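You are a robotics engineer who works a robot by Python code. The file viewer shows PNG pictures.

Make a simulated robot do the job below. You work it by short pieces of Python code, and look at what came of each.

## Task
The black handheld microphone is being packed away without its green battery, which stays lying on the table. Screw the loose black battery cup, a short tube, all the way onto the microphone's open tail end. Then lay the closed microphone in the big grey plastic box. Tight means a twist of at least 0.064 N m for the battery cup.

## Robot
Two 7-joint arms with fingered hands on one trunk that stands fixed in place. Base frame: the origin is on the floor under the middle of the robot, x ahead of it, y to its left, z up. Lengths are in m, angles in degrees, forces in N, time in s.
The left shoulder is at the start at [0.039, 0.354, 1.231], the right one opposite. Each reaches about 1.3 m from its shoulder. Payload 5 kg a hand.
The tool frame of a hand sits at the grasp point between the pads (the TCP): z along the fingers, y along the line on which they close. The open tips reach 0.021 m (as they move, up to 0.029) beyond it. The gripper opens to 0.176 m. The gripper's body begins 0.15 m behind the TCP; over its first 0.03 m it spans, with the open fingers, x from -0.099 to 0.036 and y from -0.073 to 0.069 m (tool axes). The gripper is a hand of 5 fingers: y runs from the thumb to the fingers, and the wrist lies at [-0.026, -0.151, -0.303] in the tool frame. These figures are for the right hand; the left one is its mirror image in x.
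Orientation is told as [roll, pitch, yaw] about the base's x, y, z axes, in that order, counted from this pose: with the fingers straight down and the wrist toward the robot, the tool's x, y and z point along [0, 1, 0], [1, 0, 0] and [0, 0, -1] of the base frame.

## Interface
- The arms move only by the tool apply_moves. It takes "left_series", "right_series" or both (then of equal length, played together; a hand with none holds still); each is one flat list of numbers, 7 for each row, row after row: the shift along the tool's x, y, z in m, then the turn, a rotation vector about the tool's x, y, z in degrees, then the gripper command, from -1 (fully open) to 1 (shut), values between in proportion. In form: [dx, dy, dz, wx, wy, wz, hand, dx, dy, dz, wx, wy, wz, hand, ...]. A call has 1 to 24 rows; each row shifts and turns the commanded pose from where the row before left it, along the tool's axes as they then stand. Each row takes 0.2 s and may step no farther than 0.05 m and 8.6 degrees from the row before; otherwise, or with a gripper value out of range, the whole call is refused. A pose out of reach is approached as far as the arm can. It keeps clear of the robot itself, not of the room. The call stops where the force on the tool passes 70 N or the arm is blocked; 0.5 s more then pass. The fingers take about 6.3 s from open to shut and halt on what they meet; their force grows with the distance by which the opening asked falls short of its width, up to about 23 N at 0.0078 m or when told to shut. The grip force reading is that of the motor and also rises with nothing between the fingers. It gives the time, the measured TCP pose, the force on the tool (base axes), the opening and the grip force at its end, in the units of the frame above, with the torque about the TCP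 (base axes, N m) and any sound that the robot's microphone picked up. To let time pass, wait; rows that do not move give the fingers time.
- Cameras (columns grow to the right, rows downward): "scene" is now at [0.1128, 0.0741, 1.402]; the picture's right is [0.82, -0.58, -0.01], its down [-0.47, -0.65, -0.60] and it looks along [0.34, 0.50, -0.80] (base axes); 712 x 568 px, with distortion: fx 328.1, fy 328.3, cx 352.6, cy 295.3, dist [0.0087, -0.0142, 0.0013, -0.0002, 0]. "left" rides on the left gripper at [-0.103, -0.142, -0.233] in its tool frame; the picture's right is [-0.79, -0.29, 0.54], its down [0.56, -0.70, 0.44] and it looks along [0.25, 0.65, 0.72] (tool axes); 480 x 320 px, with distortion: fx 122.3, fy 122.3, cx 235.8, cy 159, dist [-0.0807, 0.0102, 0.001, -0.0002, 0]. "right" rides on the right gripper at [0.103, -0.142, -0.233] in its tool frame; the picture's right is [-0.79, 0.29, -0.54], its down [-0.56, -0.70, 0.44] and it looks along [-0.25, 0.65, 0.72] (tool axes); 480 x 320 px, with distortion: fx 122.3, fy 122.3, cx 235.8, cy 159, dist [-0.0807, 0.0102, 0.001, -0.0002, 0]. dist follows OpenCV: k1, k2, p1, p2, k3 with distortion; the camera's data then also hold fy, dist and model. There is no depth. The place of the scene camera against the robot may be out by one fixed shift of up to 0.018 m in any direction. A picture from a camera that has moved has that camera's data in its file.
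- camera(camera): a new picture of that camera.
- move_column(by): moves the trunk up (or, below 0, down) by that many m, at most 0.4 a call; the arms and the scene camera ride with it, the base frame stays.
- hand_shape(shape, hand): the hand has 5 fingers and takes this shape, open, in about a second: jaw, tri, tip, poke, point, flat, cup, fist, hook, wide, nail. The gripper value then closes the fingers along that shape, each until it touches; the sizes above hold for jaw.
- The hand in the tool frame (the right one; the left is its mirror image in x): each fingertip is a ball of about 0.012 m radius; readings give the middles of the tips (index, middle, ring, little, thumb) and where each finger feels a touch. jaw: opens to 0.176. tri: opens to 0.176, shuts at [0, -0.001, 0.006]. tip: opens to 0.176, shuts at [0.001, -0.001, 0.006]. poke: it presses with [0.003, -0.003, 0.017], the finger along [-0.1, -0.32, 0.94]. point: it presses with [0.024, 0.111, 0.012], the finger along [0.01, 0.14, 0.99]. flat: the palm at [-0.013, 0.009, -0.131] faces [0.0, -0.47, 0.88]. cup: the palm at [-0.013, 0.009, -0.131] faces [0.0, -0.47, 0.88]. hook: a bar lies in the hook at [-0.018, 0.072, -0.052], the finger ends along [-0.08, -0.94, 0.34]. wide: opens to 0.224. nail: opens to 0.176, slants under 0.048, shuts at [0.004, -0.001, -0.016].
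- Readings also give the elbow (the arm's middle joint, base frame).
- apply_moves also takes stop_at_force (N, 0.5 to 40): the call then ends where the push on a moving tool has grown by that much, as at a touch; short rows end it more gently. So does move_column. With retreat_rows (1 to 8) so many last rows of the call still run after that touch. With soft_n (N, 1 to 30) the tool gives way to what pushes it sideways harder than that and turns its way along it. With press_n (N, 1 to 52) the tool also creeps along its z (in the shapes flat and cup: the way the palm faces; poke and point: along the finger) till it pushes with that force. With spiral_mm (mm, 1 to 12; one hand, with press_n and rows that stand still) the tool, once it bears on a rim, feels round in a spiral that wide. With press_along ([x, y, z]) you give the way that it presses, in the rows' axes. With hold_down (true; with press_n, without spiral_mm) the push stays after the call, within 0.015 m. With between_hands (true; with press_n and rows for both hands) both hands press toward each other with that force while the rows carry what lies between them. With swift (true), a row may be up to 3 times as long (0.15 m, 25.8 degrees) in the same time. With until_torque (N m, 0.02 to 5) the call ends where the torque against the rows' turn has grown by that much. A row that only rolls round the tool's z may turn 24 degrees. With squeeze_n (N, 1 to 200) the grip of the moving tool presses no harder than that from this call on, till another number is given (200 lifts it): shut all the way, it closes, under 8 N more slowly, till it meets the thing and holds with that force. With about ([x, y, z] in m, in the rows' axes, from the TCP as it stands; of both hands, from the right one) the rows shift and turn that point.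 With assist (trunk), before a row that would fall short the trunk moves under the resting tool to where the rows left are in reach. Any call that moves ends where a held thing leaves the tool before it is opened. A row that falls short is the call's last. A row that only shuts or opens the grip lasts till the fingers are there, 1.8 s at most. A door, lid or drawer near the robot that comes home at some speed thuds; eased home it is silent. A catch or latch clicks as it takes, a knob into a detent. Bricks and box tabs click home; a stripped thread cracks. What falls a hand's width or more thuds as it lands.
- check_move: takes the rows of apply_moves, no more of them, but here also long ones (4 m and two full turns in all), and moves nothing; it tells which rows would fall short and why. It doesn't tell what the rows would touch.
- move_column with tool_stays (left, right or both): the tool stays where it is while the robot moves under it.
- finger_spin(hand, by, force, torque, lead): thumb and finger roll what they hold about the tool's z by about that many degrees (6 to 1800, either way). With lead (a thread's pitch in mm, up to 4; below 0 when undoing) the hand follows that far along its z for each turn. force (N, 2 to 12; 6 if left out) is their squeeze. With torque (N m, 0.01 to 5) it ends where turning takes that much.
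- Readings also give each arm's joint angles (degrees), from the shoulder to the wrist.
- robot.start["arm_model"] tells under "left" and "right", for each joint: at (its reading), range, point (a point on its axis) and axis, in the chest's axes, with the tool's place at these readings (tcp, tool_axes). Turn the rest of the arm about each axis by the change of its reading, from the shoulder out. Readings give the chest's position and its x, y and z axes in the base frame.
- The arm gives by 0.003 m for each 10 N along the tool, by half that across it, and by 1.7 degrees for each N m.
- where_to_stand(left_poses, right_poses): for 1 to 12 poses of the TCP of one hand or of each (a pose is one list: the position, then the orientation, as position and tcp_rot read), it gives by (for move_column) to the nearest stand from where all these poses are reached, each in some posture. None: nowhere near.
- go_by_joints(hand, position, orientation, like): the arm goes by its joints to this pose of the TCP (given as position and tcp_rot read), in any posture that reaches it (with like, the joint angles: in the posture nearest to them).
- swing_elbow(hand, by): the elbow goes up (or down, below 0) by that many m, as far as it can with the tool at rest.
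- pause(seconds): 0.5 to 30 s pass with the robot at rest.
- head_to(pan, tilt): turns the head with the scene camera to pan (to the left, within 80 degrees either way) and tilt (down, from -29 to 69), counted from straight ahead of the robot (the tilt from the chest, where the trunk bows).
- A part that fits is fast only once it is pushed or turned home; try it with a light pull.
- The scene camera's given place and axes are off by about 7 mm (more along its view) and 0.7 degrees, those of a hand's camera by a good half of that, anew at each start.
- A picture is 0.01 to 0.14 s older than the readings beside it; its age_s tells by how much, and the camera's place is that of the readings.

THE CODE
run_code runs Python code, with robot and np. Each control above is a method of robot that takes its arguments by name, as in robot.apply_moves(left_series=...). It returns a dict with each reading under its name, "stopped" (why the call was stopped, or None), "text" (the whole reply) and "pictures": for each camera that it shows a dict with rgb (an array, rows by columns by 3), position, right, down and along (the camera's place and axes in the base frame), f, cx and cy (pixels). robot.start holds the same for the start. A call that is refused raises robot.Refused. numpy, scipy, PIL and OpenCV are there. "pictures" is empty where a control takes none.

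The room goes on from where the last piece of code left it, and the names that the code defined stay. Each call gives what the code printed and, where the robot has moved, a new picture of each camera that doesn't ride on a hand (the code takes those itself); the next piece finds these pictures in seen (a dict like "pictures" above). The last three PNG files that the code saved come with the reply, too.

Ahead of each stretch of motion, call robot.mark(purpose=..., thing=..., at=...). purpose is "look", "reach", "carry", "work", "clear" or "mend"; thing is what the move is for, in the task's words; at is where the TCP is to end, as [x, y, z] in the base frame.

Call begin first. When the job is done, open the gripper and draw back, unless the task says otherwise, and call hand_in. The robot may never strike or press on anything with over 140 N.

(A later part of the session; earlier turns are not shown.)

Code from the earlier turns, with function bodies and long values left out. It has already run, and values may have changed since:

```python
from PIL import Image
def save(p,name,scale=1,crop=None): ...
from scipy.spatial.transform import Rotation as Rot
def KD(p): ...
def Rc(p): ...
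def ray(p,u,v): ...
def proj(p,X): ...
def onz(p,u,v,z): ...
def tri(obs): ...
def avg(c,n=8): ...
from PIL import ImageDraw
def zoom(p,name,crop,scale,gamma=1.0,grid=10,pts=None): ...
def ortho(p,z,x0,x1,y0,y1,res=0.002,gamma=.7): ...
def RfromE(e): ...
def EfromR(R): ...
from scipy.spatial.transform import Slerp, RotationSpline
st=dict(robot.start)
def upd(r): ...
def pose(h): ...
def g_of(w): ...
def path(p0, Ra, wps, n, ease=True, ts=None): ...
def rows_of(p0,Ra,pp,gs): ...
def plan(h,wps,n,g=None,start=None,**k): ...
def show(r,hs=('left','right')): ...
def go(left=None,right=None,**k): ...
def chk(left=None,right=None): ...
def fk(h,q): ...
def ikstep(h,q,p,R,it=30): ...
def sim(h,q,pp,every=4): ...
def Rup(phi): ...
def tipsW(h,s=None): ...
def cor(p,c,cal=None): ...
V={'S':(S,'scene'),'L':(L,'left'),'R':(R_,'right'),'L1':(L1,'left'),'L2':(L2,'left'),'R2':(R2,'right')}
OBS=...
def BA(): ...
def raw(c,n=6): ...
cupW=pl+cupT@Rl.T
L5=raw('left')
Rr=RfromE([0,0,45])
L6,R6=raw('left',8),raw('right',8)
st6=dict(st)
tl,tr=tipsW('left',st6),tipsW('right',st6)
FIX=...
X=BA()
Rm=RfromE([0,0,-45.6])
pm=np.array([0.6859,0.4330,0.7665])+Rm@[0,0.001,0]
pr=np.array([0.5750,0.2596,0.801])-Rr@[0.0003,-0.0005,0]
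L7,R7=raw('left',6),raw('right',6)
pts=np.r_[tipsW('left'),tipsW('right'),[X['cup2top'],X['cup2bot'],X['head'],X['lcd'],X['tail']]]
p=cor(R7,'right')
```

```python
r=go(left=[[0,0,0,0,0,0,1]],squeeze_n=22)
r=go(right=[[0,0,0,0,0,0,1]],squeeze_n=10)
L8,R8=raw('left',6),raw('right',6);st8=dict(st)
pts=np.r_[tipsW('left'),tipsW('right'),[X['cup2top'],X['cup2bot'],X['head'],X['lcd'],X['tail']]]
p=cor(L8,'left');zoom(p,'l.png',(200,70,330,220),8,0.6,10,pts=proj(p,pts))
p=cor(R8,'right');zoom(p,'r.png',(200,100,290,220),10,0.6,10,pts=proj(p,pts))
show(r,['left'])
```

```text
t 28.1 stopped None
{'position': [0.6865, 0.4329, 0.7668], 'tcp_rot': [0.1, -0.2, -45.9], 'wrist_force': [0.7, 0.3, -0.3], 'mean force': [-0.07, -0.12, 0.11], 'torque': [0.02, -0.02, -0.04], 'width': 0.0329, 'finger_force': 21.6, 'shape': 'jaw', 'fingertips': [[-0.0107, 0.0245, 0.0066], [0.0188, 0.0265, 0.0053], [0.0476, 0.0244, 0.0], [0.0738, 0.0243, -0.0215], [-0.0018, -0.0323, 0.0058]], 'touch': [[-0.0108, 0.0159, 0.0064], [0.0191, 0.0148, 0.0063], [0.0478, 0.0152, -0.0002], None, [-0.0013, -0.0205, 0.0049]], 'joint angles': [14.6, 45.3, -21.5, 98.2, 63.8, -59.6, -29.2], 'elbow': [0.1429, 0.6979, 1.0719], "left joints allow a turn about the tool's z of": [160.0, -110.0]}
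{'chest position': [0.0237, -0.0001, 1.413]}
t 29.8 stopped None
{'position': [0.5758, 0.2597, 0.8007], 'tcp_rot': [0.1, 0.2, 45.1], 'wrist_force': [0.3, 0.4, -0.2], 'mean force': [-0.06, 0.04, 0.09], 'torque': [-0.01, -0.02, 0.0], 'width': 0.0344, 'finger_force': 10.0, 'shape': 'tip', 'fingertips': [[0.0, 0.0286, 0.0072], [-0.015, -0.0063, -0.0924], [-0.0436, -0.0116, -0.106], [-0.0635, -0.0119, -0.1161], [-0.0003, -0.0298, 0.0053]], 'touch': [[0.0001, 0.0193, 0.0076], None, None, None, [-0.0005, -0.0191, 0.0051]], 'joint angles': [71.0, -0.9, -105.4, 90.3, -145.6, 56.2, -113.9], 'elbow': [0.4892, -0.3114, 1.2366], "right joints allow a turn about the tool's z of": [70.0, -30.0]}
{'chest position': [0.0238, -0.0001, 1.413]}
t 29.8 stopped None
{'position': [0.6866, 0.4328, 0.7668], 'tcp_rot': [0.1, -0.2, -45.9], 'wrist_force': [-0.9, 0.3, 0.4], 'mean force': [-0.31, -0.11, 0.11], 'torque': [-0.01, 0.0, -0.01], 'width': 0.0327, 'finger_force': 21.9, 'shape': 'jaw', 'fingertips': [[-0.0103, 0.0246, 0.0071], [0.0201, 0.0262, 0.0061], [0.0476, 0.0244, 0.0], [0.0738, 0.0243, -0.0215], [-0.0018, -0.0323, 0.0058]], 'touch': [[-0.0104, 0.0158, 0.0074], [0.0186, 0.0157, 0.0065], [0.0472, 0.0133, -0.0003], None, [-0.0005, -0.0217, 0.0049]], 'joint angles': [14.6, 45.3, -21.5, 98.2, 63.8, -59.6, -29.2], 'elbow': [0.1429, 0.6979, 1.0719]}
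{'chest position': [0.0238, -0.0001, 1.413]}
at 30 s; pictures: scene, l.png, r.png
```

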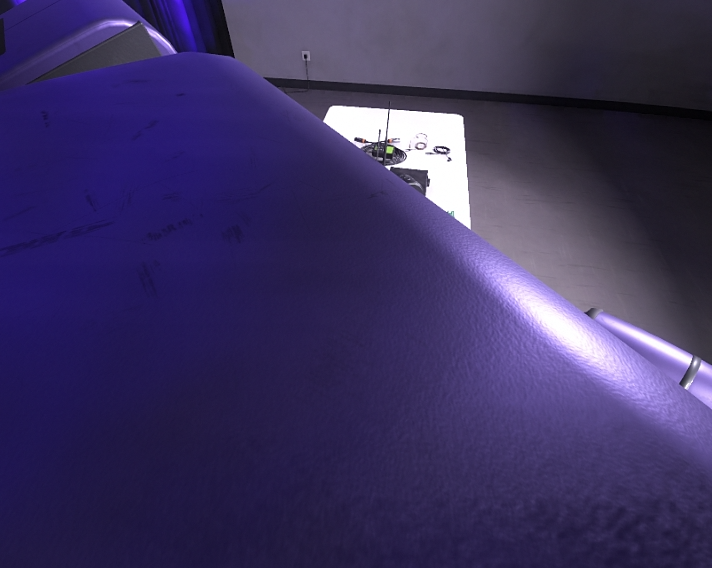

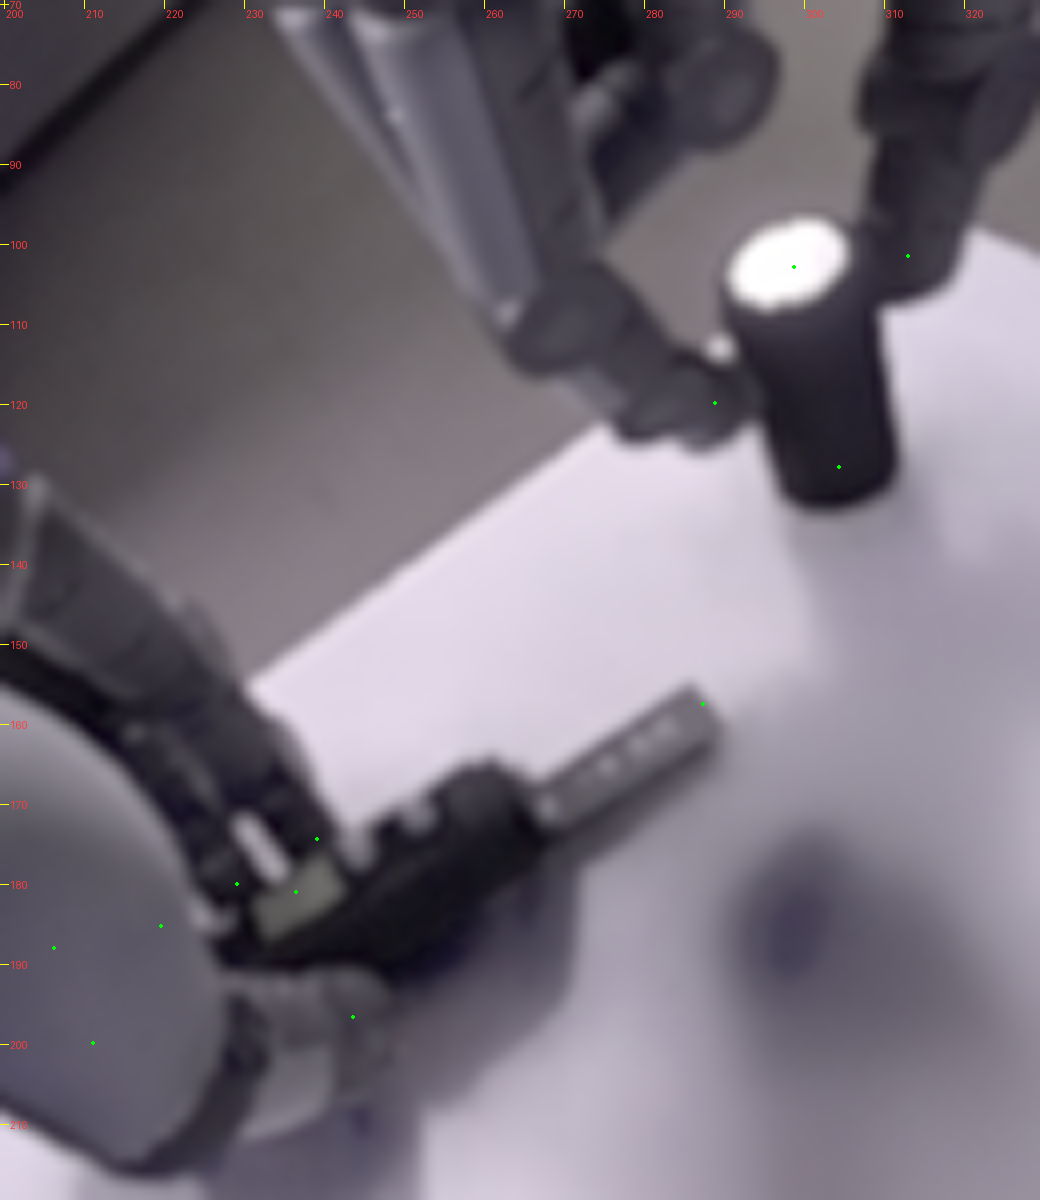

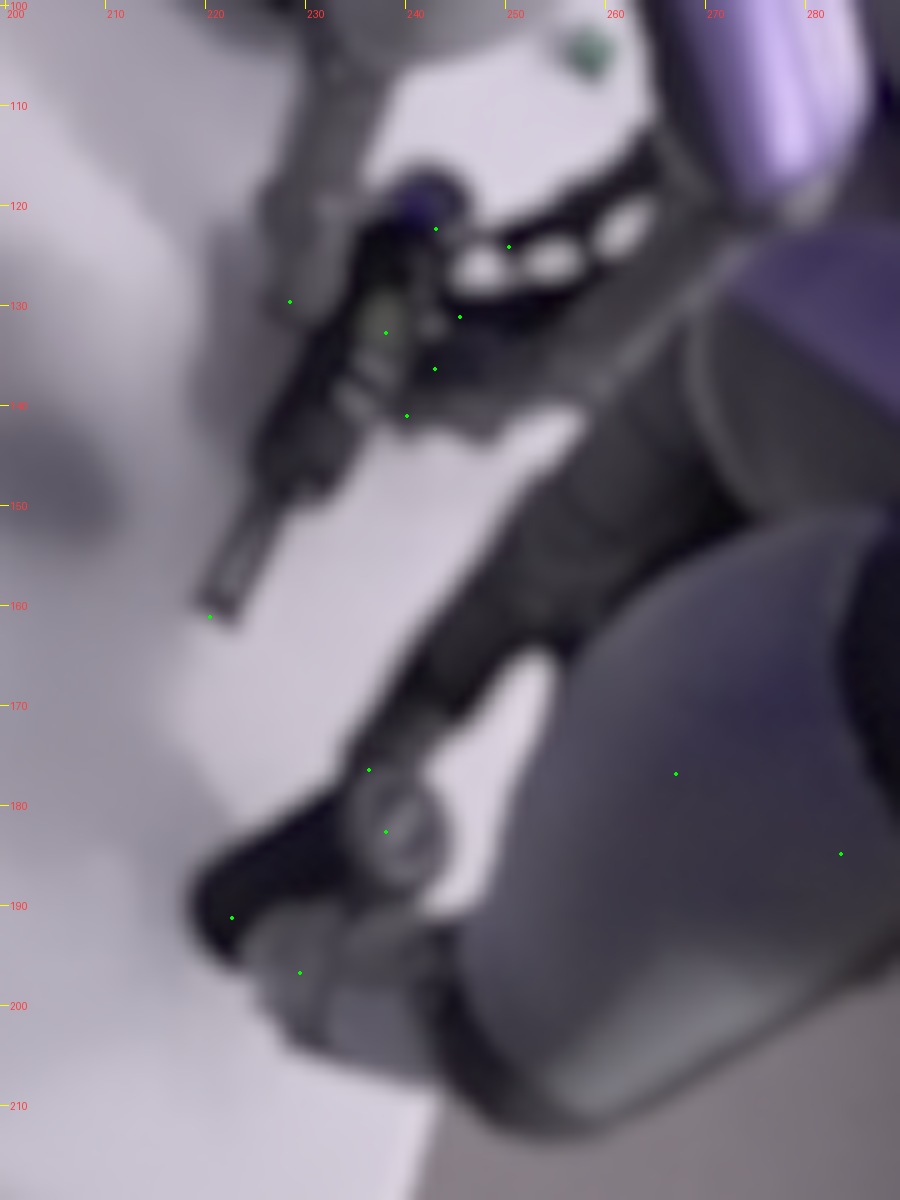

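```python
a=robot.camera(camera='left')['pictures']['left']['rgb'];b=robot.camera(camera='left')['pictures']['left']['rgb'];print('noise',np.abs(np.asarray(a,float)-b).mean())
pl,Rl=pose('left');pr0,Rr0=pose('right')
micT={k:Rl.T@(X[k]-pl) for k in('head','lcd','tail')};print(micT)
cupR=np.array([Rr0.T@(X[k]-pr0) for k in('cup2top','cup2bot')]);print(cupR)
A=np.array([0.66,0.15,0.99])
wl=[(pl+[0,0,0.05],Rl),(pl+[0,-0.03,0.16],Slerp([0,1],Rot.from_matrix([Rl,Rup(-68)]))(0.2).as_matrix()),(A+[0.01,0.1,0],Slerp([0,1],Rot.from_matrix([Rl,Rup(-68)]))(0.75).as_matrix()),(A,Rup(-68))]
Rr=RfromE([0,0,60])
wr=[(pr0+[0,-0.005,0.08],Rr0),([0.62,0.17,1.08],RfromE([0,0,52])),(A+[0,0,0.22],Rr),(A+[0,0,0.215],Rr)]
ts=[0,.15,.38,.78,1]
ppl=path(pl,Rl,wl,24,ts=ts);ppr=path(pr0,Rr0,wr,24,ts=ts)
ql=sim('left',st['left_joint angles'],ppl,3);qr=sim('right',st['right_joint angles'],ppr,3)
SPH=np.array([[0,0.035,0,.025],[0,-.035,0,.025],[-.05,.04,-.01,.035],[0,.055,-.06,.03],[-.05,.055,-.06,.045],[0,-.055,-.08,.04],[-.028,0.02,-.14,.07],[-.028,-.05,-.19,.07],[-.026,-.11,-.26,.06],[-.026,-.151,-.303,.07],[.103,-.142,-.233,.03]])
def spheres(h,p,R,extra=()):
    s=SPH*([-1,1,1,1] if h=='left' else 1)
    if len(extra): s=np.r_[s,extra]
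    return p+s[:,:3]@R.T,s[:,3]
for i in range(0,24,2):
    a,ra=spheres('left',*ppl[i],[[x,0,0.008,.02] for x in np.arange(-.11,.1,.02)]);b,rb=spheres('right',*ppr[i],[[0,0,.045,.02]])
    print(i,round((np.linalg.norm(a[:,None]-b[None],axis=2)-ra[:,None]-rb[None]).min(),3),end='; ')
rl=plan('left',wl,24,ts=ts);rr=plan('right',wr,24,ts=ts)
chk(left=rl,right=rr)
print('turn');q=sim('right',qr,path(A+[0,0,0.215],Rr,[(A+[0,0,0.12],Rr)],4))
sim('right',q,[(A+[0,0,0.12],RfromE([0,0,y])) for y in range(60,-61,-5)],4);
sim('right',q,[(A+[0,0,0.12],RfromE([0,0,y])) for y in range(60,141,5)],4);
```

```text
noise 9.56724392361111
{'head': array([ 0.0796, -0.001 , -0.0034]), 'lcd': array([-0.0066, -0.0005, -0.0131]), 'tail': array([-0.1255, -0.0001,  0.019 ])}
[[ 0.0007  0.0002 -0.016 ]
 [ 0.0003  0.0007  0.061 ]]
2 [0.687 0.433 0.789] [ 17.  45. -22.  98.  64. -62. -29.] 0.0 elbow [0.159 0.698 1.074]
5 [0.687 0.429 0.848] [ 17.  47. -18. 100.  70. -64. -24.] 0.0 elbow [0.158 0.71  1.086]
8 [0.687 0.407 0.92 ] [ 16.  47. -12. 103.  77. -65. -16.] 0.0 elbow [0.152 0.714 1.089]
11 [0.684 0.369 0.955] [ 10.  44.  -5. 104.  84. -59.  -7.] 0.0 elbow [0.12  0.696 1.059]
14 [0.677 0.311 0.98 ] [  2.  37.  -1. 108.  85. -51.   5.] 0.0 elbow [0.075 0.652 1.013]
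17 [0.67  0.248 0.99 ] [ -5.  26.   0. 112.  83. -40.  15.] 0.0 elbow [0.02  0.576 0.964]
20 [0.663 0.184 0.99 ] [-10.  15.  -2. 113.  79. -31.  21.] 0.0 elbow [-0.028  0.481  0.931]
23 [0.66 0.15 0.99] [-12.   8.  -4. 114.  77. -26.  22.] 0.0 elbow [-0.051  0.424  0.923]
2 [0.576 0.258 0.834] [  73.   -1. -104.   91. -142.   57. -116.] 0.0 elbow [ 0.499 -0.314  1.252]
5 [0.582 0.238 0.934] [  80.    3. -100.   98. -134.   60. -119.] 0.0 elbow [ 0.517 -0.345  1.315]
8 [0.616 0.174 1.067] [  90.   12.  -94.  104. -119.   59. -131.] 0.0 elbow [ 0.522 -0.421  1.402]
11 [0.637 0.16  1.137] [  94.   14.  -91.  102. -110.   60. -140.] 0.0 elbow [ 0.519 -0.437  1.442]
14 [0.653 0.153 1.19 ] [  97.   14.  -88.   99. -102.   60. -148.] 0.0 elbow [ 0.516 -0.443  1.466]
17 [0.66 0.15 1.21] [  97.   15.  -86.   97.  -99.   61. -153.] 0.0001 elbow [ 0.515 -0.445  1.472]
20 [0.66  0.15  1.208] [  97.   15.  -86.   97.  -99.   61. -153.] 0.0 elbow [ 0.515 -0.445  1.471]
23 [0.66  0.15  1.205] [  97.   15.  -87.   97.  -99.   60. -153.] 0.0 elbow [ 0.515 -0.445  1.469]
0 0.039; 2 0.046; 4 0.063; 6 0.096; 8 0.128; 10 0.119; 12 0.102; 14 0.082; 16 0.061; 18 0.041; 20 0.026; 22 0.021; ROWS TOO LONG (np.float64(0.05398030947184332), np.float64(1.429356583545274))
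every row is in reach
left fingertips at the last pose, as now bent (base frame): [[0.687, 0.151, 0.998], [0.688, 0.153, 0.968], [0.684, 0.158, 0.94], [0.676, 0.177, 0.914], [0.634, 0.132, 0.989]]
right fingertips at the last pose, as now bent (base frame): [[0.674, 0.175, 1.199], [0.669, 0.137, 1.299], [0.69, 0.118, 1.312], [0.708, 0.108, 1.322], [0.644, 0.124, 1.2]]
turn
3 [0.66 0.15 1.11] [  92.   15.  -91.   98. -106.   56. -151.] 0.0 elbow [ 0.518 -0.447  1.419]
3 [0.66 0.15 1.11] [  93.   13.  -92.  102. -116.   62. -129.] 0.0 elbow [ 0.52  -0.434  1.429]
7 [0.66 0.15 1.11] [  94.    9.  -93.  103. -123.   74. -106.] 0.0 elbow [ 0.524 -0.399  1.437]
11 [0.66 0.15 1.11] [  94.    4.  -93.  100. -124.   88.  -87.] 0.0 elbow [ 0.526 -0.35   1.441]
15 [0.66 0.15 1.11] [  94.   -2.  -93.   94. -122.  100.  -71.] 0.0 elbow [ 0.523 -0.298  1.437]
19 [0.66 0.15 1.11] [  92.   -8.  -92.   86. -118.  111.  -56.] 0.0 elbow [ 0.515 -0.247  1.426]
23 [0.66 0.15 1.11] [  95.  -14.  -94.   75. -108.  115.  -41.] 0.0001 elbow [ 0.501 -0.2    1.443]
24 [0.66 0.15 1.11] [  96.  -15.  -96.   72. -104.  115.  -37.] 0.0001 elbow [ 0.497 -0.189  1.452]
3 [0.66 0.15 1.11] [  91.   15.  -91.   93.  -92.   52. -172.] 0.0194 elbow [ 0.518 -0.446  1.417]
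7 [0.66 0.15 1.11] [  77.    9.  -70.   82.  -90.   72. -172.] 0.1846 elbow [ 0.514 -0.396  1.308]
11 [0.66 0.15 1.11] [  74.   -2.  -59.   66.  -90.   88. -172.] 0.3253 elbow [ 0.507 -0.304  1.284]
15 [0.66 0.15 1.11] [  80.  -17.  -55.   35.  -90.   99. -172.] 0.49 elbow [ 0.49  -0.178  1.347]
16 [0.66 0.15 1.11] [  90.  -23.  -55.    3.  -91.  105. -172.] 0.5308 elbow [ 0.483 -0.156  1.359]
at 30 s; pictures: scene
```

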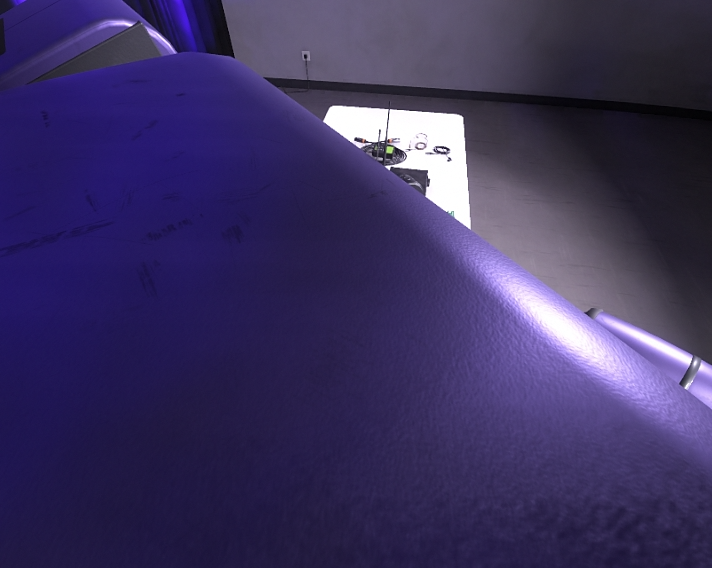

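```python
robot.mark(purpose='carry',thing='microphone and battery cup',at=[0.66,0.15,0.99])
r=go(left=plan('left',[(pl+[0,0,0.07],Rl)],7,g=1),right=plan('right',[(pr0+[0,-0.003,0.05],Rr0),(pr0+[0.015,-0.05,0.17],RfromE([0,0,49]))],7,g=1))
L9,R9=raw('left',8),raw('right',8);st9=dict(st)
def model_pts():
    pl,Rl=pose('left');pr,Rr_=pose('right')
    return np.r_[tipsW('left'),tipsW('right')[[0,4]],[pl+Rl@v for v in micT.values()],pr+cupR@Rr_.T]
pts=model_pts()
p=cor(L9,'left');zoom(p,'l.png',(200,20,330,220),7,0.6,10,pts=proj(p,pts))
p=cor(R9,'right');zoom(p,'r.png',(180,100,290,220),10,0.6,10,pts=proj(p,pts))
```

```text
t 31.7 stopped None
{'position': [0.6857, 0.431, 0.8349], 'tcp_rot': [-0.1, 0.2, -45.8], 'wrist_force': [-0.5, 0.5, -2.5], 'torque': [-0.03, 0.01, -0.03], 'width': 0.0325, 'finger_force': 21.9, 'shape': 'jaw', 'fingertips': [[-0.0103, 0.0246, 0.0071], [0.0201, 0.0262, 0.0061], [0.0476, 0.0244, 0.0], [0.0738, 0.0243, -0.0215], [-0.0018, -0.0323, 0.0058]], 'touch': [[-0.0092, 0.0158, 0.0071], [0.0184, 0.0142, 0.0059], [0.0475, 0.0151, 0.0004], None, [-0.0007, -0.0205, 0.0048]], 'joint angles': [17.2, 47.9, -20.2, 103.5, 65.0, -64.9, -24.1], 'elbow': [0.1527, 0.7168, 1.0923], "left joints allow a turn about the tool's z of": [170.0, -100.0]}
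{'position': [0.591, 0.2088, 0.9709], 'tcp_rot': [0.0, -0.2, 48.9], 'wrist_force': [0.1, -0.2, -0.7], 'torque': [-0.04, 0.06, 0.04], 'width': 0.0336, 'finger_force': 10.1, 'shape': 'tip', 'fingertips': [[0.0, 0.0286, 0.0072], [-0.0155, -0.0036, -0.1026], [-0.044, -0.0076, -0.1154], [-0.0651, -0.0099, -0.1229], [-0.0003, -0.0298, 0.0053]], 'touch': [[0.0012, 0.0194, 0.0067], None, None, None, [0.0006, -0.0188, 0.0046]], 'joint angles': [83.7, 7.0, -98.6, 103.7, -131.5, 60.4, -120.6], 'elbow': [0.5178, -0.3784, 1.3479], "right joints allow a turn about the tool's z of": [110.0, -30.0]}
{'chest position': [0.0239, 0.0001, 1.4134]}
at 32 s; pictures: scene, l.png, r.png
```

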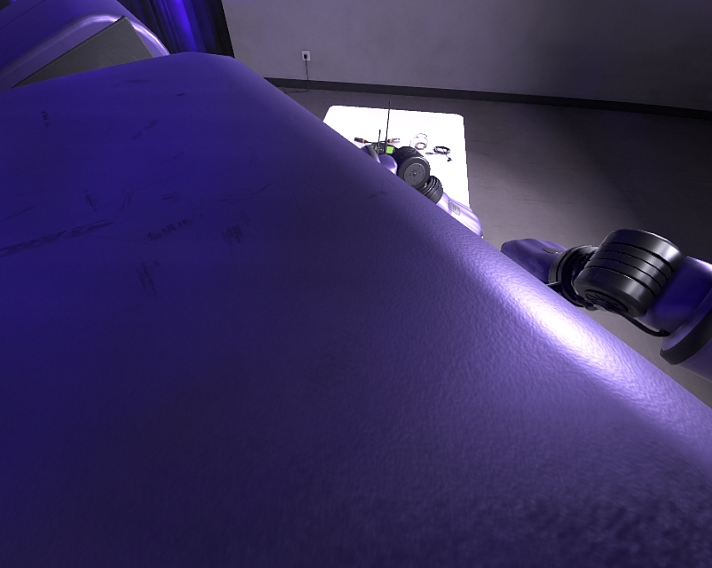

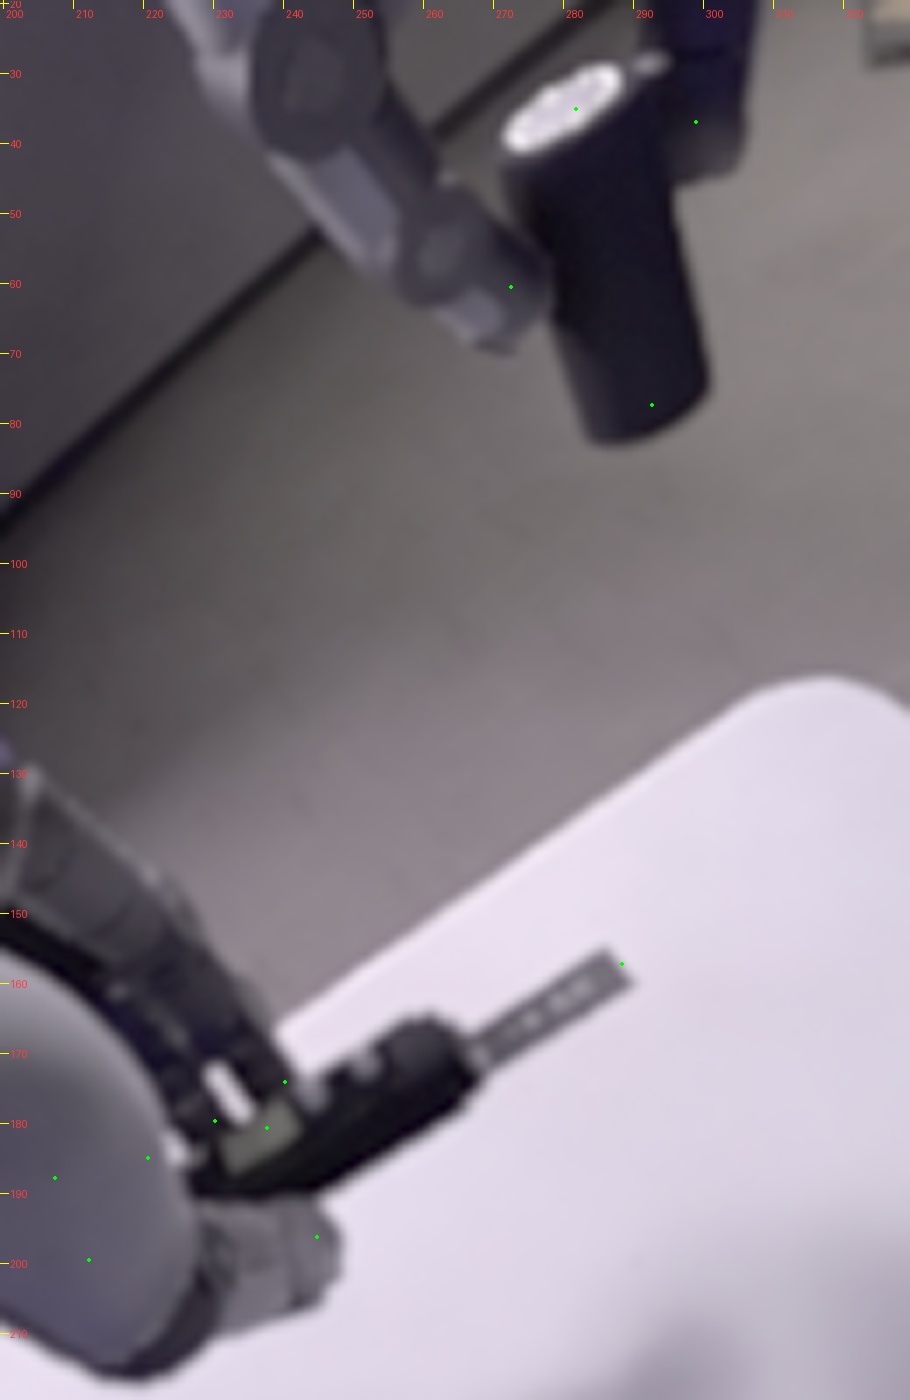

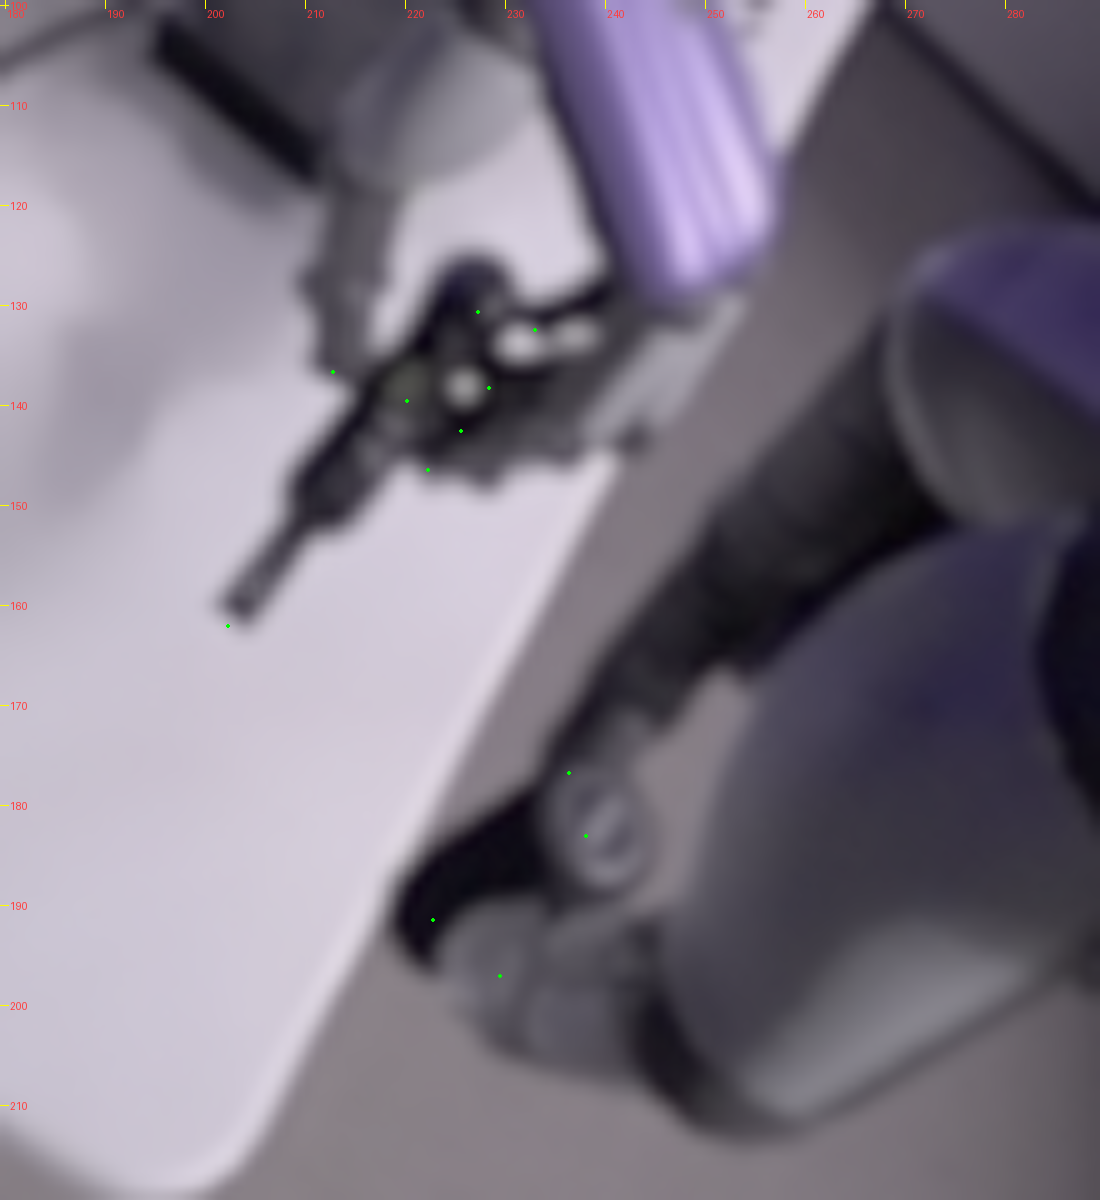

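```python
def align(a,b):
    a=a/np.linalg.norm(a);b=b/np.linalg.norm(b);v=np.cross(a,b);s=np.linalg.norm(v)
    return np.eye(3) if s<1e-9 else Rot.from_rotvec(v/s*np.arctan2(s,a@b)).as_matrix()
dT=np.array([-1,0.015,0.07]);dT/=np.linalg.norm(dT);oT=np.array([0,-0.003,0.004])
RA=align(Rup(-68)@dT,np.array([0,0,1.]))@Rup(-68)
pA=A-RA@oT
pl,Rl=pose('left');pr0,Rr0=pose('right')
sl=Slerp([0,1],Rot.from_matrix([Rl,RA]))
wl=[(pl+[0,-0.04,0.09],sl(0.28).as_matrix()),(pA+[0.01,0.08,-0.008],sl(0.75).as_matrix()),(pA,RA)]
wr=[([0.63,0.17,1.12],RfromE([0,0,54])),(A+[0,0,0.215],Rr),(A+[0,0,0.215],Rr)]
ts=[0,.28,.75,1]
ppl=path(pl,Rl,wl,22,ts=ts);ppr=path(pr0,Rr0,wr,22,ts=ts)
for i in range(1,22,2):
    a,ra=spheres('left',*ppl[i],[[x,0,0.008,.02] for x in np.arange(-.11,.1,.02)]);b,rb=spheres('right',*ppr[i],[[0,0,.045,.02]])
    print(i,round((np.linalg.norm(a[:,None]-b[None],axis=2)-ra[:,None]-rb[None]).min(),3),end='; ')
r=go(left=plan('left',wl,22,ts=ts),right=plan('right',wr,22,ts=ts))
robot.mark(purpose='look',thing='microphone tail and battery cup',at=[0.66,0.15,0.99])
r=upd(robot.head_to(pan=14,tilt=40))
S10,L10,R10=raw('scene',12),raw('left',24),raw('right',16);st10=dict(st)
pts=model_pts()
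p=cor(L10,'left');zoom(p,'l.png',(200,70,400,220),6,0.5,10,pts=proj(p,pts))
p=cor(R10,'right');zoom(p,'r.png',(160,150,270,240),10,0.6,10,pts=proj(p,pts))
p=cor(S10,'scene');zoom(p,'s.png',(290,220,420,400),6,0.6,10,pts=proj(p,pts))
```

```text
1 0.127; 3 0.142; 5 0.139; 7 0.126; 9 0.107; 11 0.087; 13 0.066; 15 0.046; 17 0.029; 19 0.021; 21 0.02; t 36.7 stopped None
{'position': [0.6627, 0.1546, 0.9911], 'tcp_rot': [-94.2, -1.1, 22.2], 'wrist_force': [-1.1, 0.9, -2.8], 'torque': [-0.02, -0.01, -0.05], 'width': 0.0319, 'finger_force': 21.5, 'shape': 'jaw', 'fingertips': [[-0.0103, 0.0246, 0.0071], [0.0201, 0.0248, 0.0062], [0.0481, 0.0245, 0.0001], [0.0754, 0.0245, -0.0213], [0.0, -0.0321, 0.005]], 'touch': [[-0.0108, 0.016, 0.0072], [0.0188, 0.0148, 0.006], [0.0481, 0.0143, -0.001], None, [-0.0002, -0.021, 0.005]], 'joint angles': [-13.2, 11.7, -6.2, 112.0, 95.5, -20.8, 7.5], 'elbow': [-0.06, 0.4496, 0.9271], "left joints allow a turn about the tool's z of": [0.0, 0.0]}
{'position': [0.6604, 0.1514, 1.2049], 'tcp_rot': [-0.1, 0.2, 59.9], 'wrist_force': [0.0, 0.1, 0.3], 'torque': [0.03, 0.0, -0.01], 'width': 0.0336, 'finger_force': 9.9, 'shape': 'tip', 'fingertips': [[0.0, 0.0286, 0.0072], [-0.0155, -0.0036, -0.1026], [-0.044, -0.0076, -0.1154], [-0.0651, -0.0099, -0.1229], [-0.0003, -0.0298, 0.0053]], 'touch': [[0.001, 0.0195, 0.0072], None, None, None, [0.0001, -0.019, 0.0048]], 'joint angles': [98.1, 14.7, -86.4, 99.5, -100.1, 61.3, -150.8], 'elbow': [0.5101, -0.4453, 1.4789], "right joints allow a turn about the tool's z of": [140.0, -10.0]}
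{'chest position': [0.0236, -0.0003, 1.4134]}
at 38 s; pictures: scene, l.png, r.png, s.png
```

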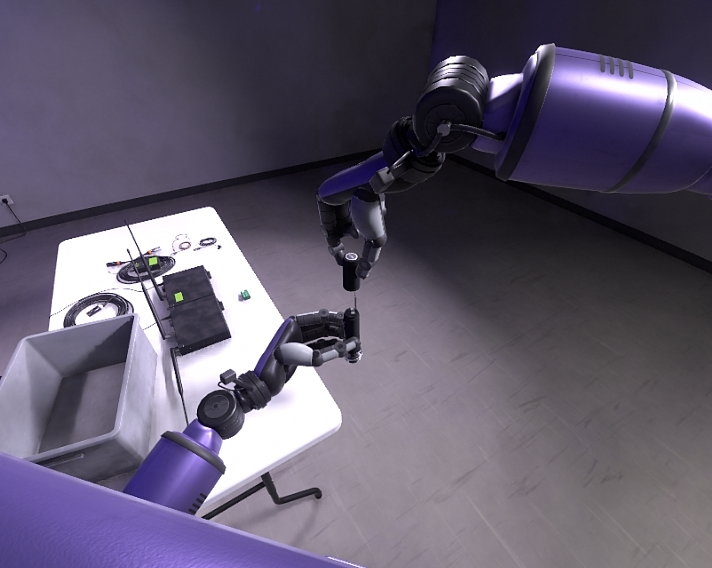

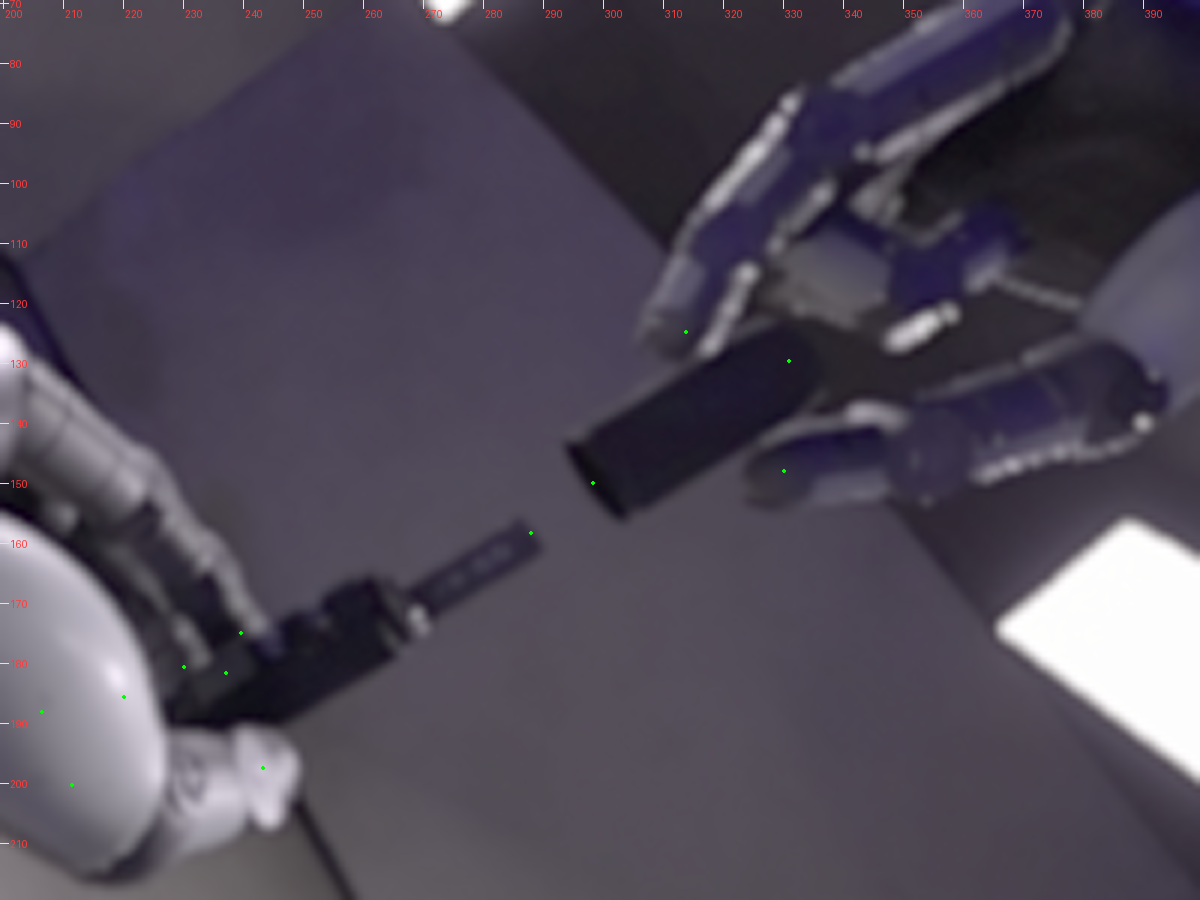

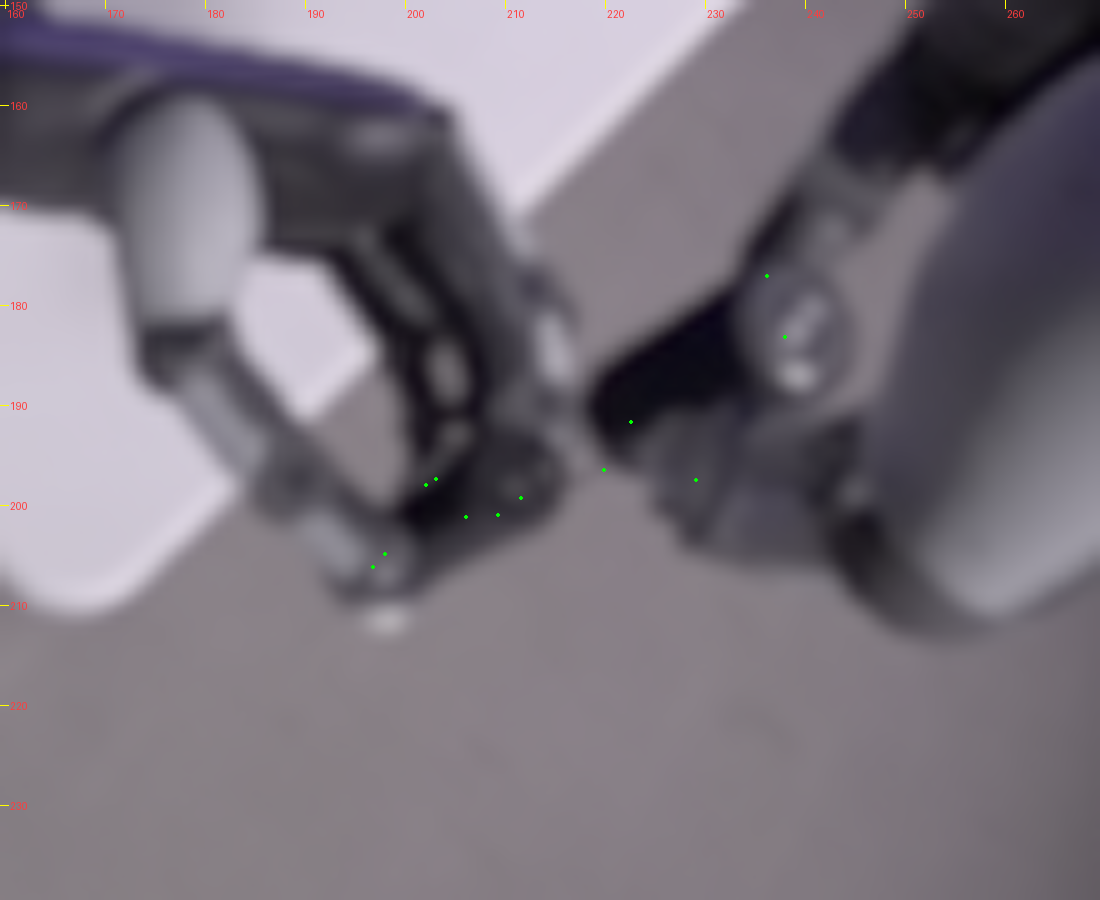

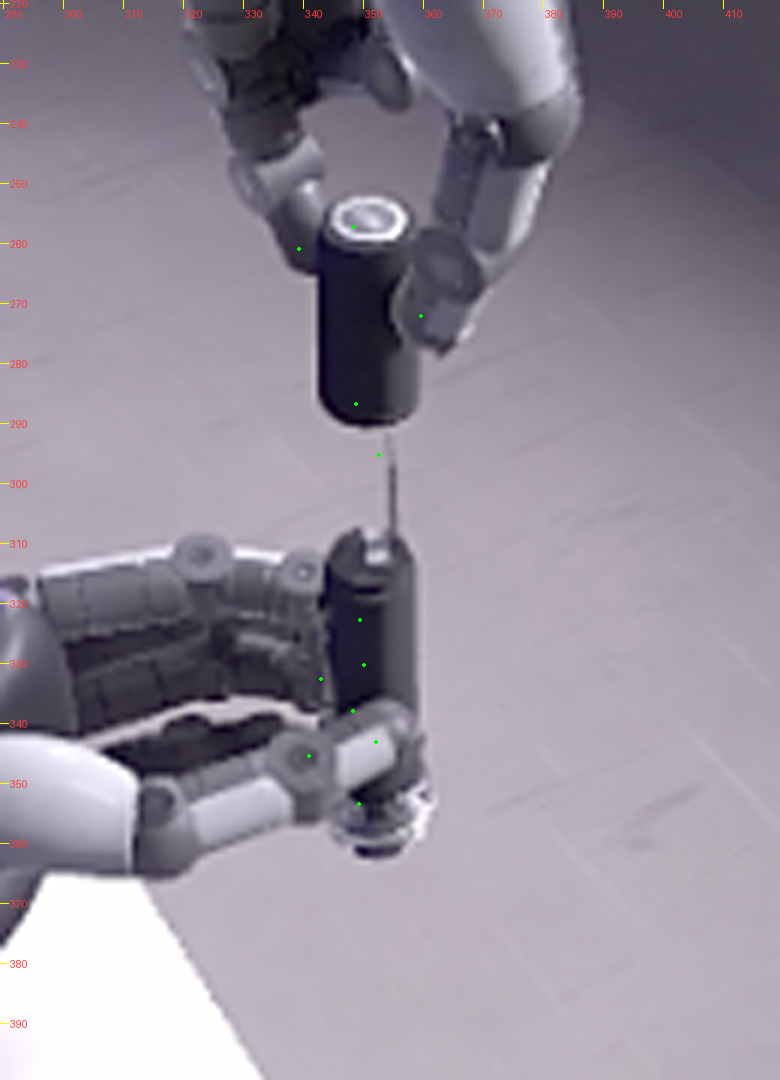

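```python
from scipy.ndimage import map_coordinates, gaussian_filter1d
def rect(p,c,z0,z1,w=0.045,res=0.00025):
    v=np.r_[np.array(c[:2])-p['position'][:2],0];v/=np.linalg.norm(v);s=np.array([v[1],-v[0],0])
    ss=np.arange(-w,w+1e-9,res);zs=np.arange(z1,z0,-res)
    W=np.array([c[0],c[1],0])+ss[None,:,None]*s+zs[:,None,None]*np.array([0,0,1.])
    uv=proj(p,W.reshape(-1,3))
    a=np.stack([map_coordinates(np.asarray(p['rgb'],float)[...,k],[uv[:,1],uv[:,0]],order=3,mode='nearest') for k in range(3)],-1).reshape(len(zs),len(ss),3)
    return a.clip(0,255),ss,zs,s
def rectshow(ps,c,z0,z1,name,gam=.5,w=0.045,res=0.00025):
    ims=[]
    for p in ps:
        a,ss,zs,s=rect(p,c,z0,z1,w,res);a=(a/np.percentile(a,90)*.75).clip(0,1)**gam*255
        im=Image.fromarray(a.astype(np.uint8));d=ImageDraw.Draw(im)
        for z in np.arange(np.ceil(z0*100)/100,z1,.01):
            y=(z1-z)/res;d.line([0,y,10,y],fill=(255,255,0));d.text((12,y-5),'%.2f'%z,fill=(255,255,0));d.line([len(ss)/2,y-2,len(ss)/2,y+2],fill=(0,255,0))
        ims.append(np.array(im))
    Image.fromarray(np.concatenate(ims,1)).save(name)
def edges(p,c,z0,z1,step=0.004,lo=0.011,hi=0.025):
    a,ss,zs,s=rect(p,c,z0,z1);g=(a.mean(2)/255)**2.2;out=[]
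    n=int(step/0.00025)
    for i in range(0,len(zs)-n+1,n):
        pr=g[i:i+n].mean(0);d=np.gradient(gaussian_filter1d(pr,2))
        e=[]
        for sg in(-1,1):
            m=np.where((sg*ss>lo)&(sg*ss<hi))[0];j=m[np.argmax(sg*d[m])]
            y0,y1,y2=d[j-1:j+2];e.append(ss[j]+0.00025*np.clip(.5*(y0-y2)/(y0-2*y1+y2+1e-18),-1,1))
        out.append([zs[i:i+n].mean(),e[0]*1e3,e[1]*1e3,(e[0]+e[1])*500,(e[1]-e[0])*1e3])
    return np.array(out),s
cs=[cor(S10,'scene'),cor(L10,'left'),cor(R10,'right')]
rectshow(cs,A,0.96,1.24,'v.png')
for p in cs:
    e,s=edges(p,A,1.0,1.22,0.005);print(s);print(e[(e[:,0]<1.08)|(e[:,0]>1.14)].round(3))
```

```text
[ 0.247 -0.969  0.   ]
[[  1.218 -14.429  16.56    1.066  30.989]
 [  1.213 -24.75   14.057  -5.347  38.807]
 [  1.208 -25.25   15.847  -4.701  41.097]
 [  1.203 -23.068  15.981  -3.544  39.049]
 [  1.198 -15.194  14.165  -0.515  29.359]
 [  1.193 -15.12   12.434  -1.343  27.554]
 [  1.188 -15.237  10.933  -2.152  26.171]
 [  1.183 -15.345  11.338  -2.004  26.683]
 [  1.178 -15.44   12.732  -1.354  28.172]
 [  1.173 -15.517  14.863  -0.327  30.381]
 [  1.168 -15.53   21.017   2.743  36.547]
 [  1.163 -15.647  21.301   2.827  36.948]
 [  1.158 -15.746  21.282   2.768  37.028]
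 [  1.153 -15.846  21.284   2.719  37.13 ]
 [  1.148 -15.892  21.338   2.723  37.23 ]
 [  1.143 -14.668  20.749   3.041  35.417]
 [  1.078 -11.     15.602   2.301  26.602]
 [  1.073 -12.642  17.944   2.651  30.585]
 [  1.068 -13.77   20.109   3.169  33.879]
 [  1.063 -15.338  20.986   2.824  36.324]
 [  1.058 -15.56   21.617   3.029  37.178]
 [  1.053 -16.223  21.404   2.59   37.627]
 [  1.048 -17.392  21.877   2.243  39.269]
 [  1.043 -18.11   22.144   2.017  40.254]
 [  1.038 -18.129  22.251   2.061  40.38 ]
 [  1.033 -15.85   22.356   3.253  38.206]
 [  1.028 -15.663  22.43    3.384  38.093]
 [  1.023 -14.639  22.518   3.94   37.157]
 [  1.018 -15.68   22.595   3.458  38.275]
 [  1.013 -22.354  22.658   0.152  45.012]
 [  1.008 -13.942  22.758   4.408  36.7  ]
 [  1.003 -13.708  22.839   4.566  36.547]]
[-0.6223 -0.7828  0.    ]
[[  1.218 -25.25   20.364  -2.443  45.614]
 [  1.213 -22.616  17.117  -2.749  39.733]
 [  1.208 -19.855  16.251  -1.802  36.106]
 [  1.203 -18.88   15.858  -1.511  34.737]
 [  1.198 -18.271  15.627  -1.322  33.898]
 [  1.193 -18.075  15.733  -1.171  33.808]
 [  1.188 -18.679  16.199  -1.24   34.878]
 [  1.183 -18.515  16.451  -1.032  34.966]
 [  1.178 -18.558  16.503  -1.027  35.061]
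 [  1.173 -18.463  16.433  -1.015  34.897]
 [  1.168 -18.58   16.531  -1.025  35.11 ]
 [  1.163 -18.806  16.726  -1.04   35.532]
 [  1.158 -18.998  16.73   -1.134  35.728]
 [  1.153 -18.639  16.54   -1.05   35.178]
 [  1.148 -18.55   16.018  -1.266  34.568]
 [  1.143 -19.318  15.417  -1.95   34.735]
 [  1.078 -14.482  11.24   -1.621  25.722]
 [  1.073 -18.816  11.301  -3.757  30.117]
 [  1.068 -11.933  19.55    3.808  31.484]
 [  1.063 -13.258  20.631   3.687  33.889]
 [  1.058 -17.229  13.843  -1.693  31.072]
 [  1.053 -19.175  16.288  -1.444  35.464]
 [  1.048 -19.572  16.682  -1.445  36.253]
 [  1.043 -19.205  16.971  -1.117  36.176]
 [  1.038 -17.5    17.084  -0.208  34.584]
 [  1.033 -17.858  16.929  -0.465  34.786]
 [  1.028 -19.979  17.09   -1.445  37.069]
 [  1.023 -19.721  16.953  -1.384  36.674]
 [  1.018 -19.755  17.155  -1.3    36.91 ]
 [  1.013 -19.934  17.365  -1.284  37.299]
 [  1.008 -19.792  17.576  -1.108  37.368]
 [  1.003 -18.207  25.      3.397  43.207]]
[ 0.4001 -0.9165  0.    ]
[[  1.218 -22.729  14.364  -4.183  37.094]
 [  1.213 -21.378  13.577  -3.901  34.955]
 [  1.208 -21.33   12.646  -4.342  33.977]
 [  1.203 -21.288  12.268  -4.51   33.556]
 [  1.198 -21.124  12.756  -4.184  33.879]
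 [  1.193 -21.306  13.317  -3.994  34.623]
 [  1.188 -21.211  13.761  -3.725  34.972]
 [  1.183 -20.98   22.355   0.688  43.335]
 [  1.178 -21.133  25.      1.934  46.133]
 [  1.173 -21.183  25.      1.909  46.183]
 [  1.168 -21.326  15.077  -3.125  36.403]
 [  1.163 -21.459  16.495  -2.482  37.954]
 [  1.158 -21.482  16.701  -2.39   38.182]
 [  1.153 -21.416  15.818  -2.799  37.235]
 [  1.148 -21.34   14.731  -3.305  36.072]
 [  1.143 -21.064  12.996  -4.034  34.06 ]
 [  1.078 -19.163  14.183  -2.49   33.345]
 [  1.073 -19.65   14.938  -2.356  34.587]
 [  1.068 -19.474  15.505  -1.984  34.979]
 [  1.063 -21.119  15.782  -2.669  36.901]
 [  1.058 -21.5    16.013  -2.744  37.512]
 [  1.053 -21.691  16.067  -2.812  37.758]
 [  1.048 -22.101  16.002  -3.05   38.103]
 [  1.043 -22.401  15.985  -3.208  38.386]
 [  1.038 -22.564  16.072  -3.246  38.636]
 [  1.033 -22.073  16.137  -2.968  38.21 ]
 [  1.028 -20.705  16.138  -2.284  36.843]
 [  1.023 -19.383  16.205  -1.589  35.588]
 [  1.018 -18.654  16.376  -1.139  35.03 ]
 [  1.013 -18.153  16.47   -0.842  34.623]
 [  1.008 -17.687  16.487  -0.6    34.175]
 [  1.003 -17.602  16.664  -0.469  34.267]]
at 38 s; pictures: v.png
```

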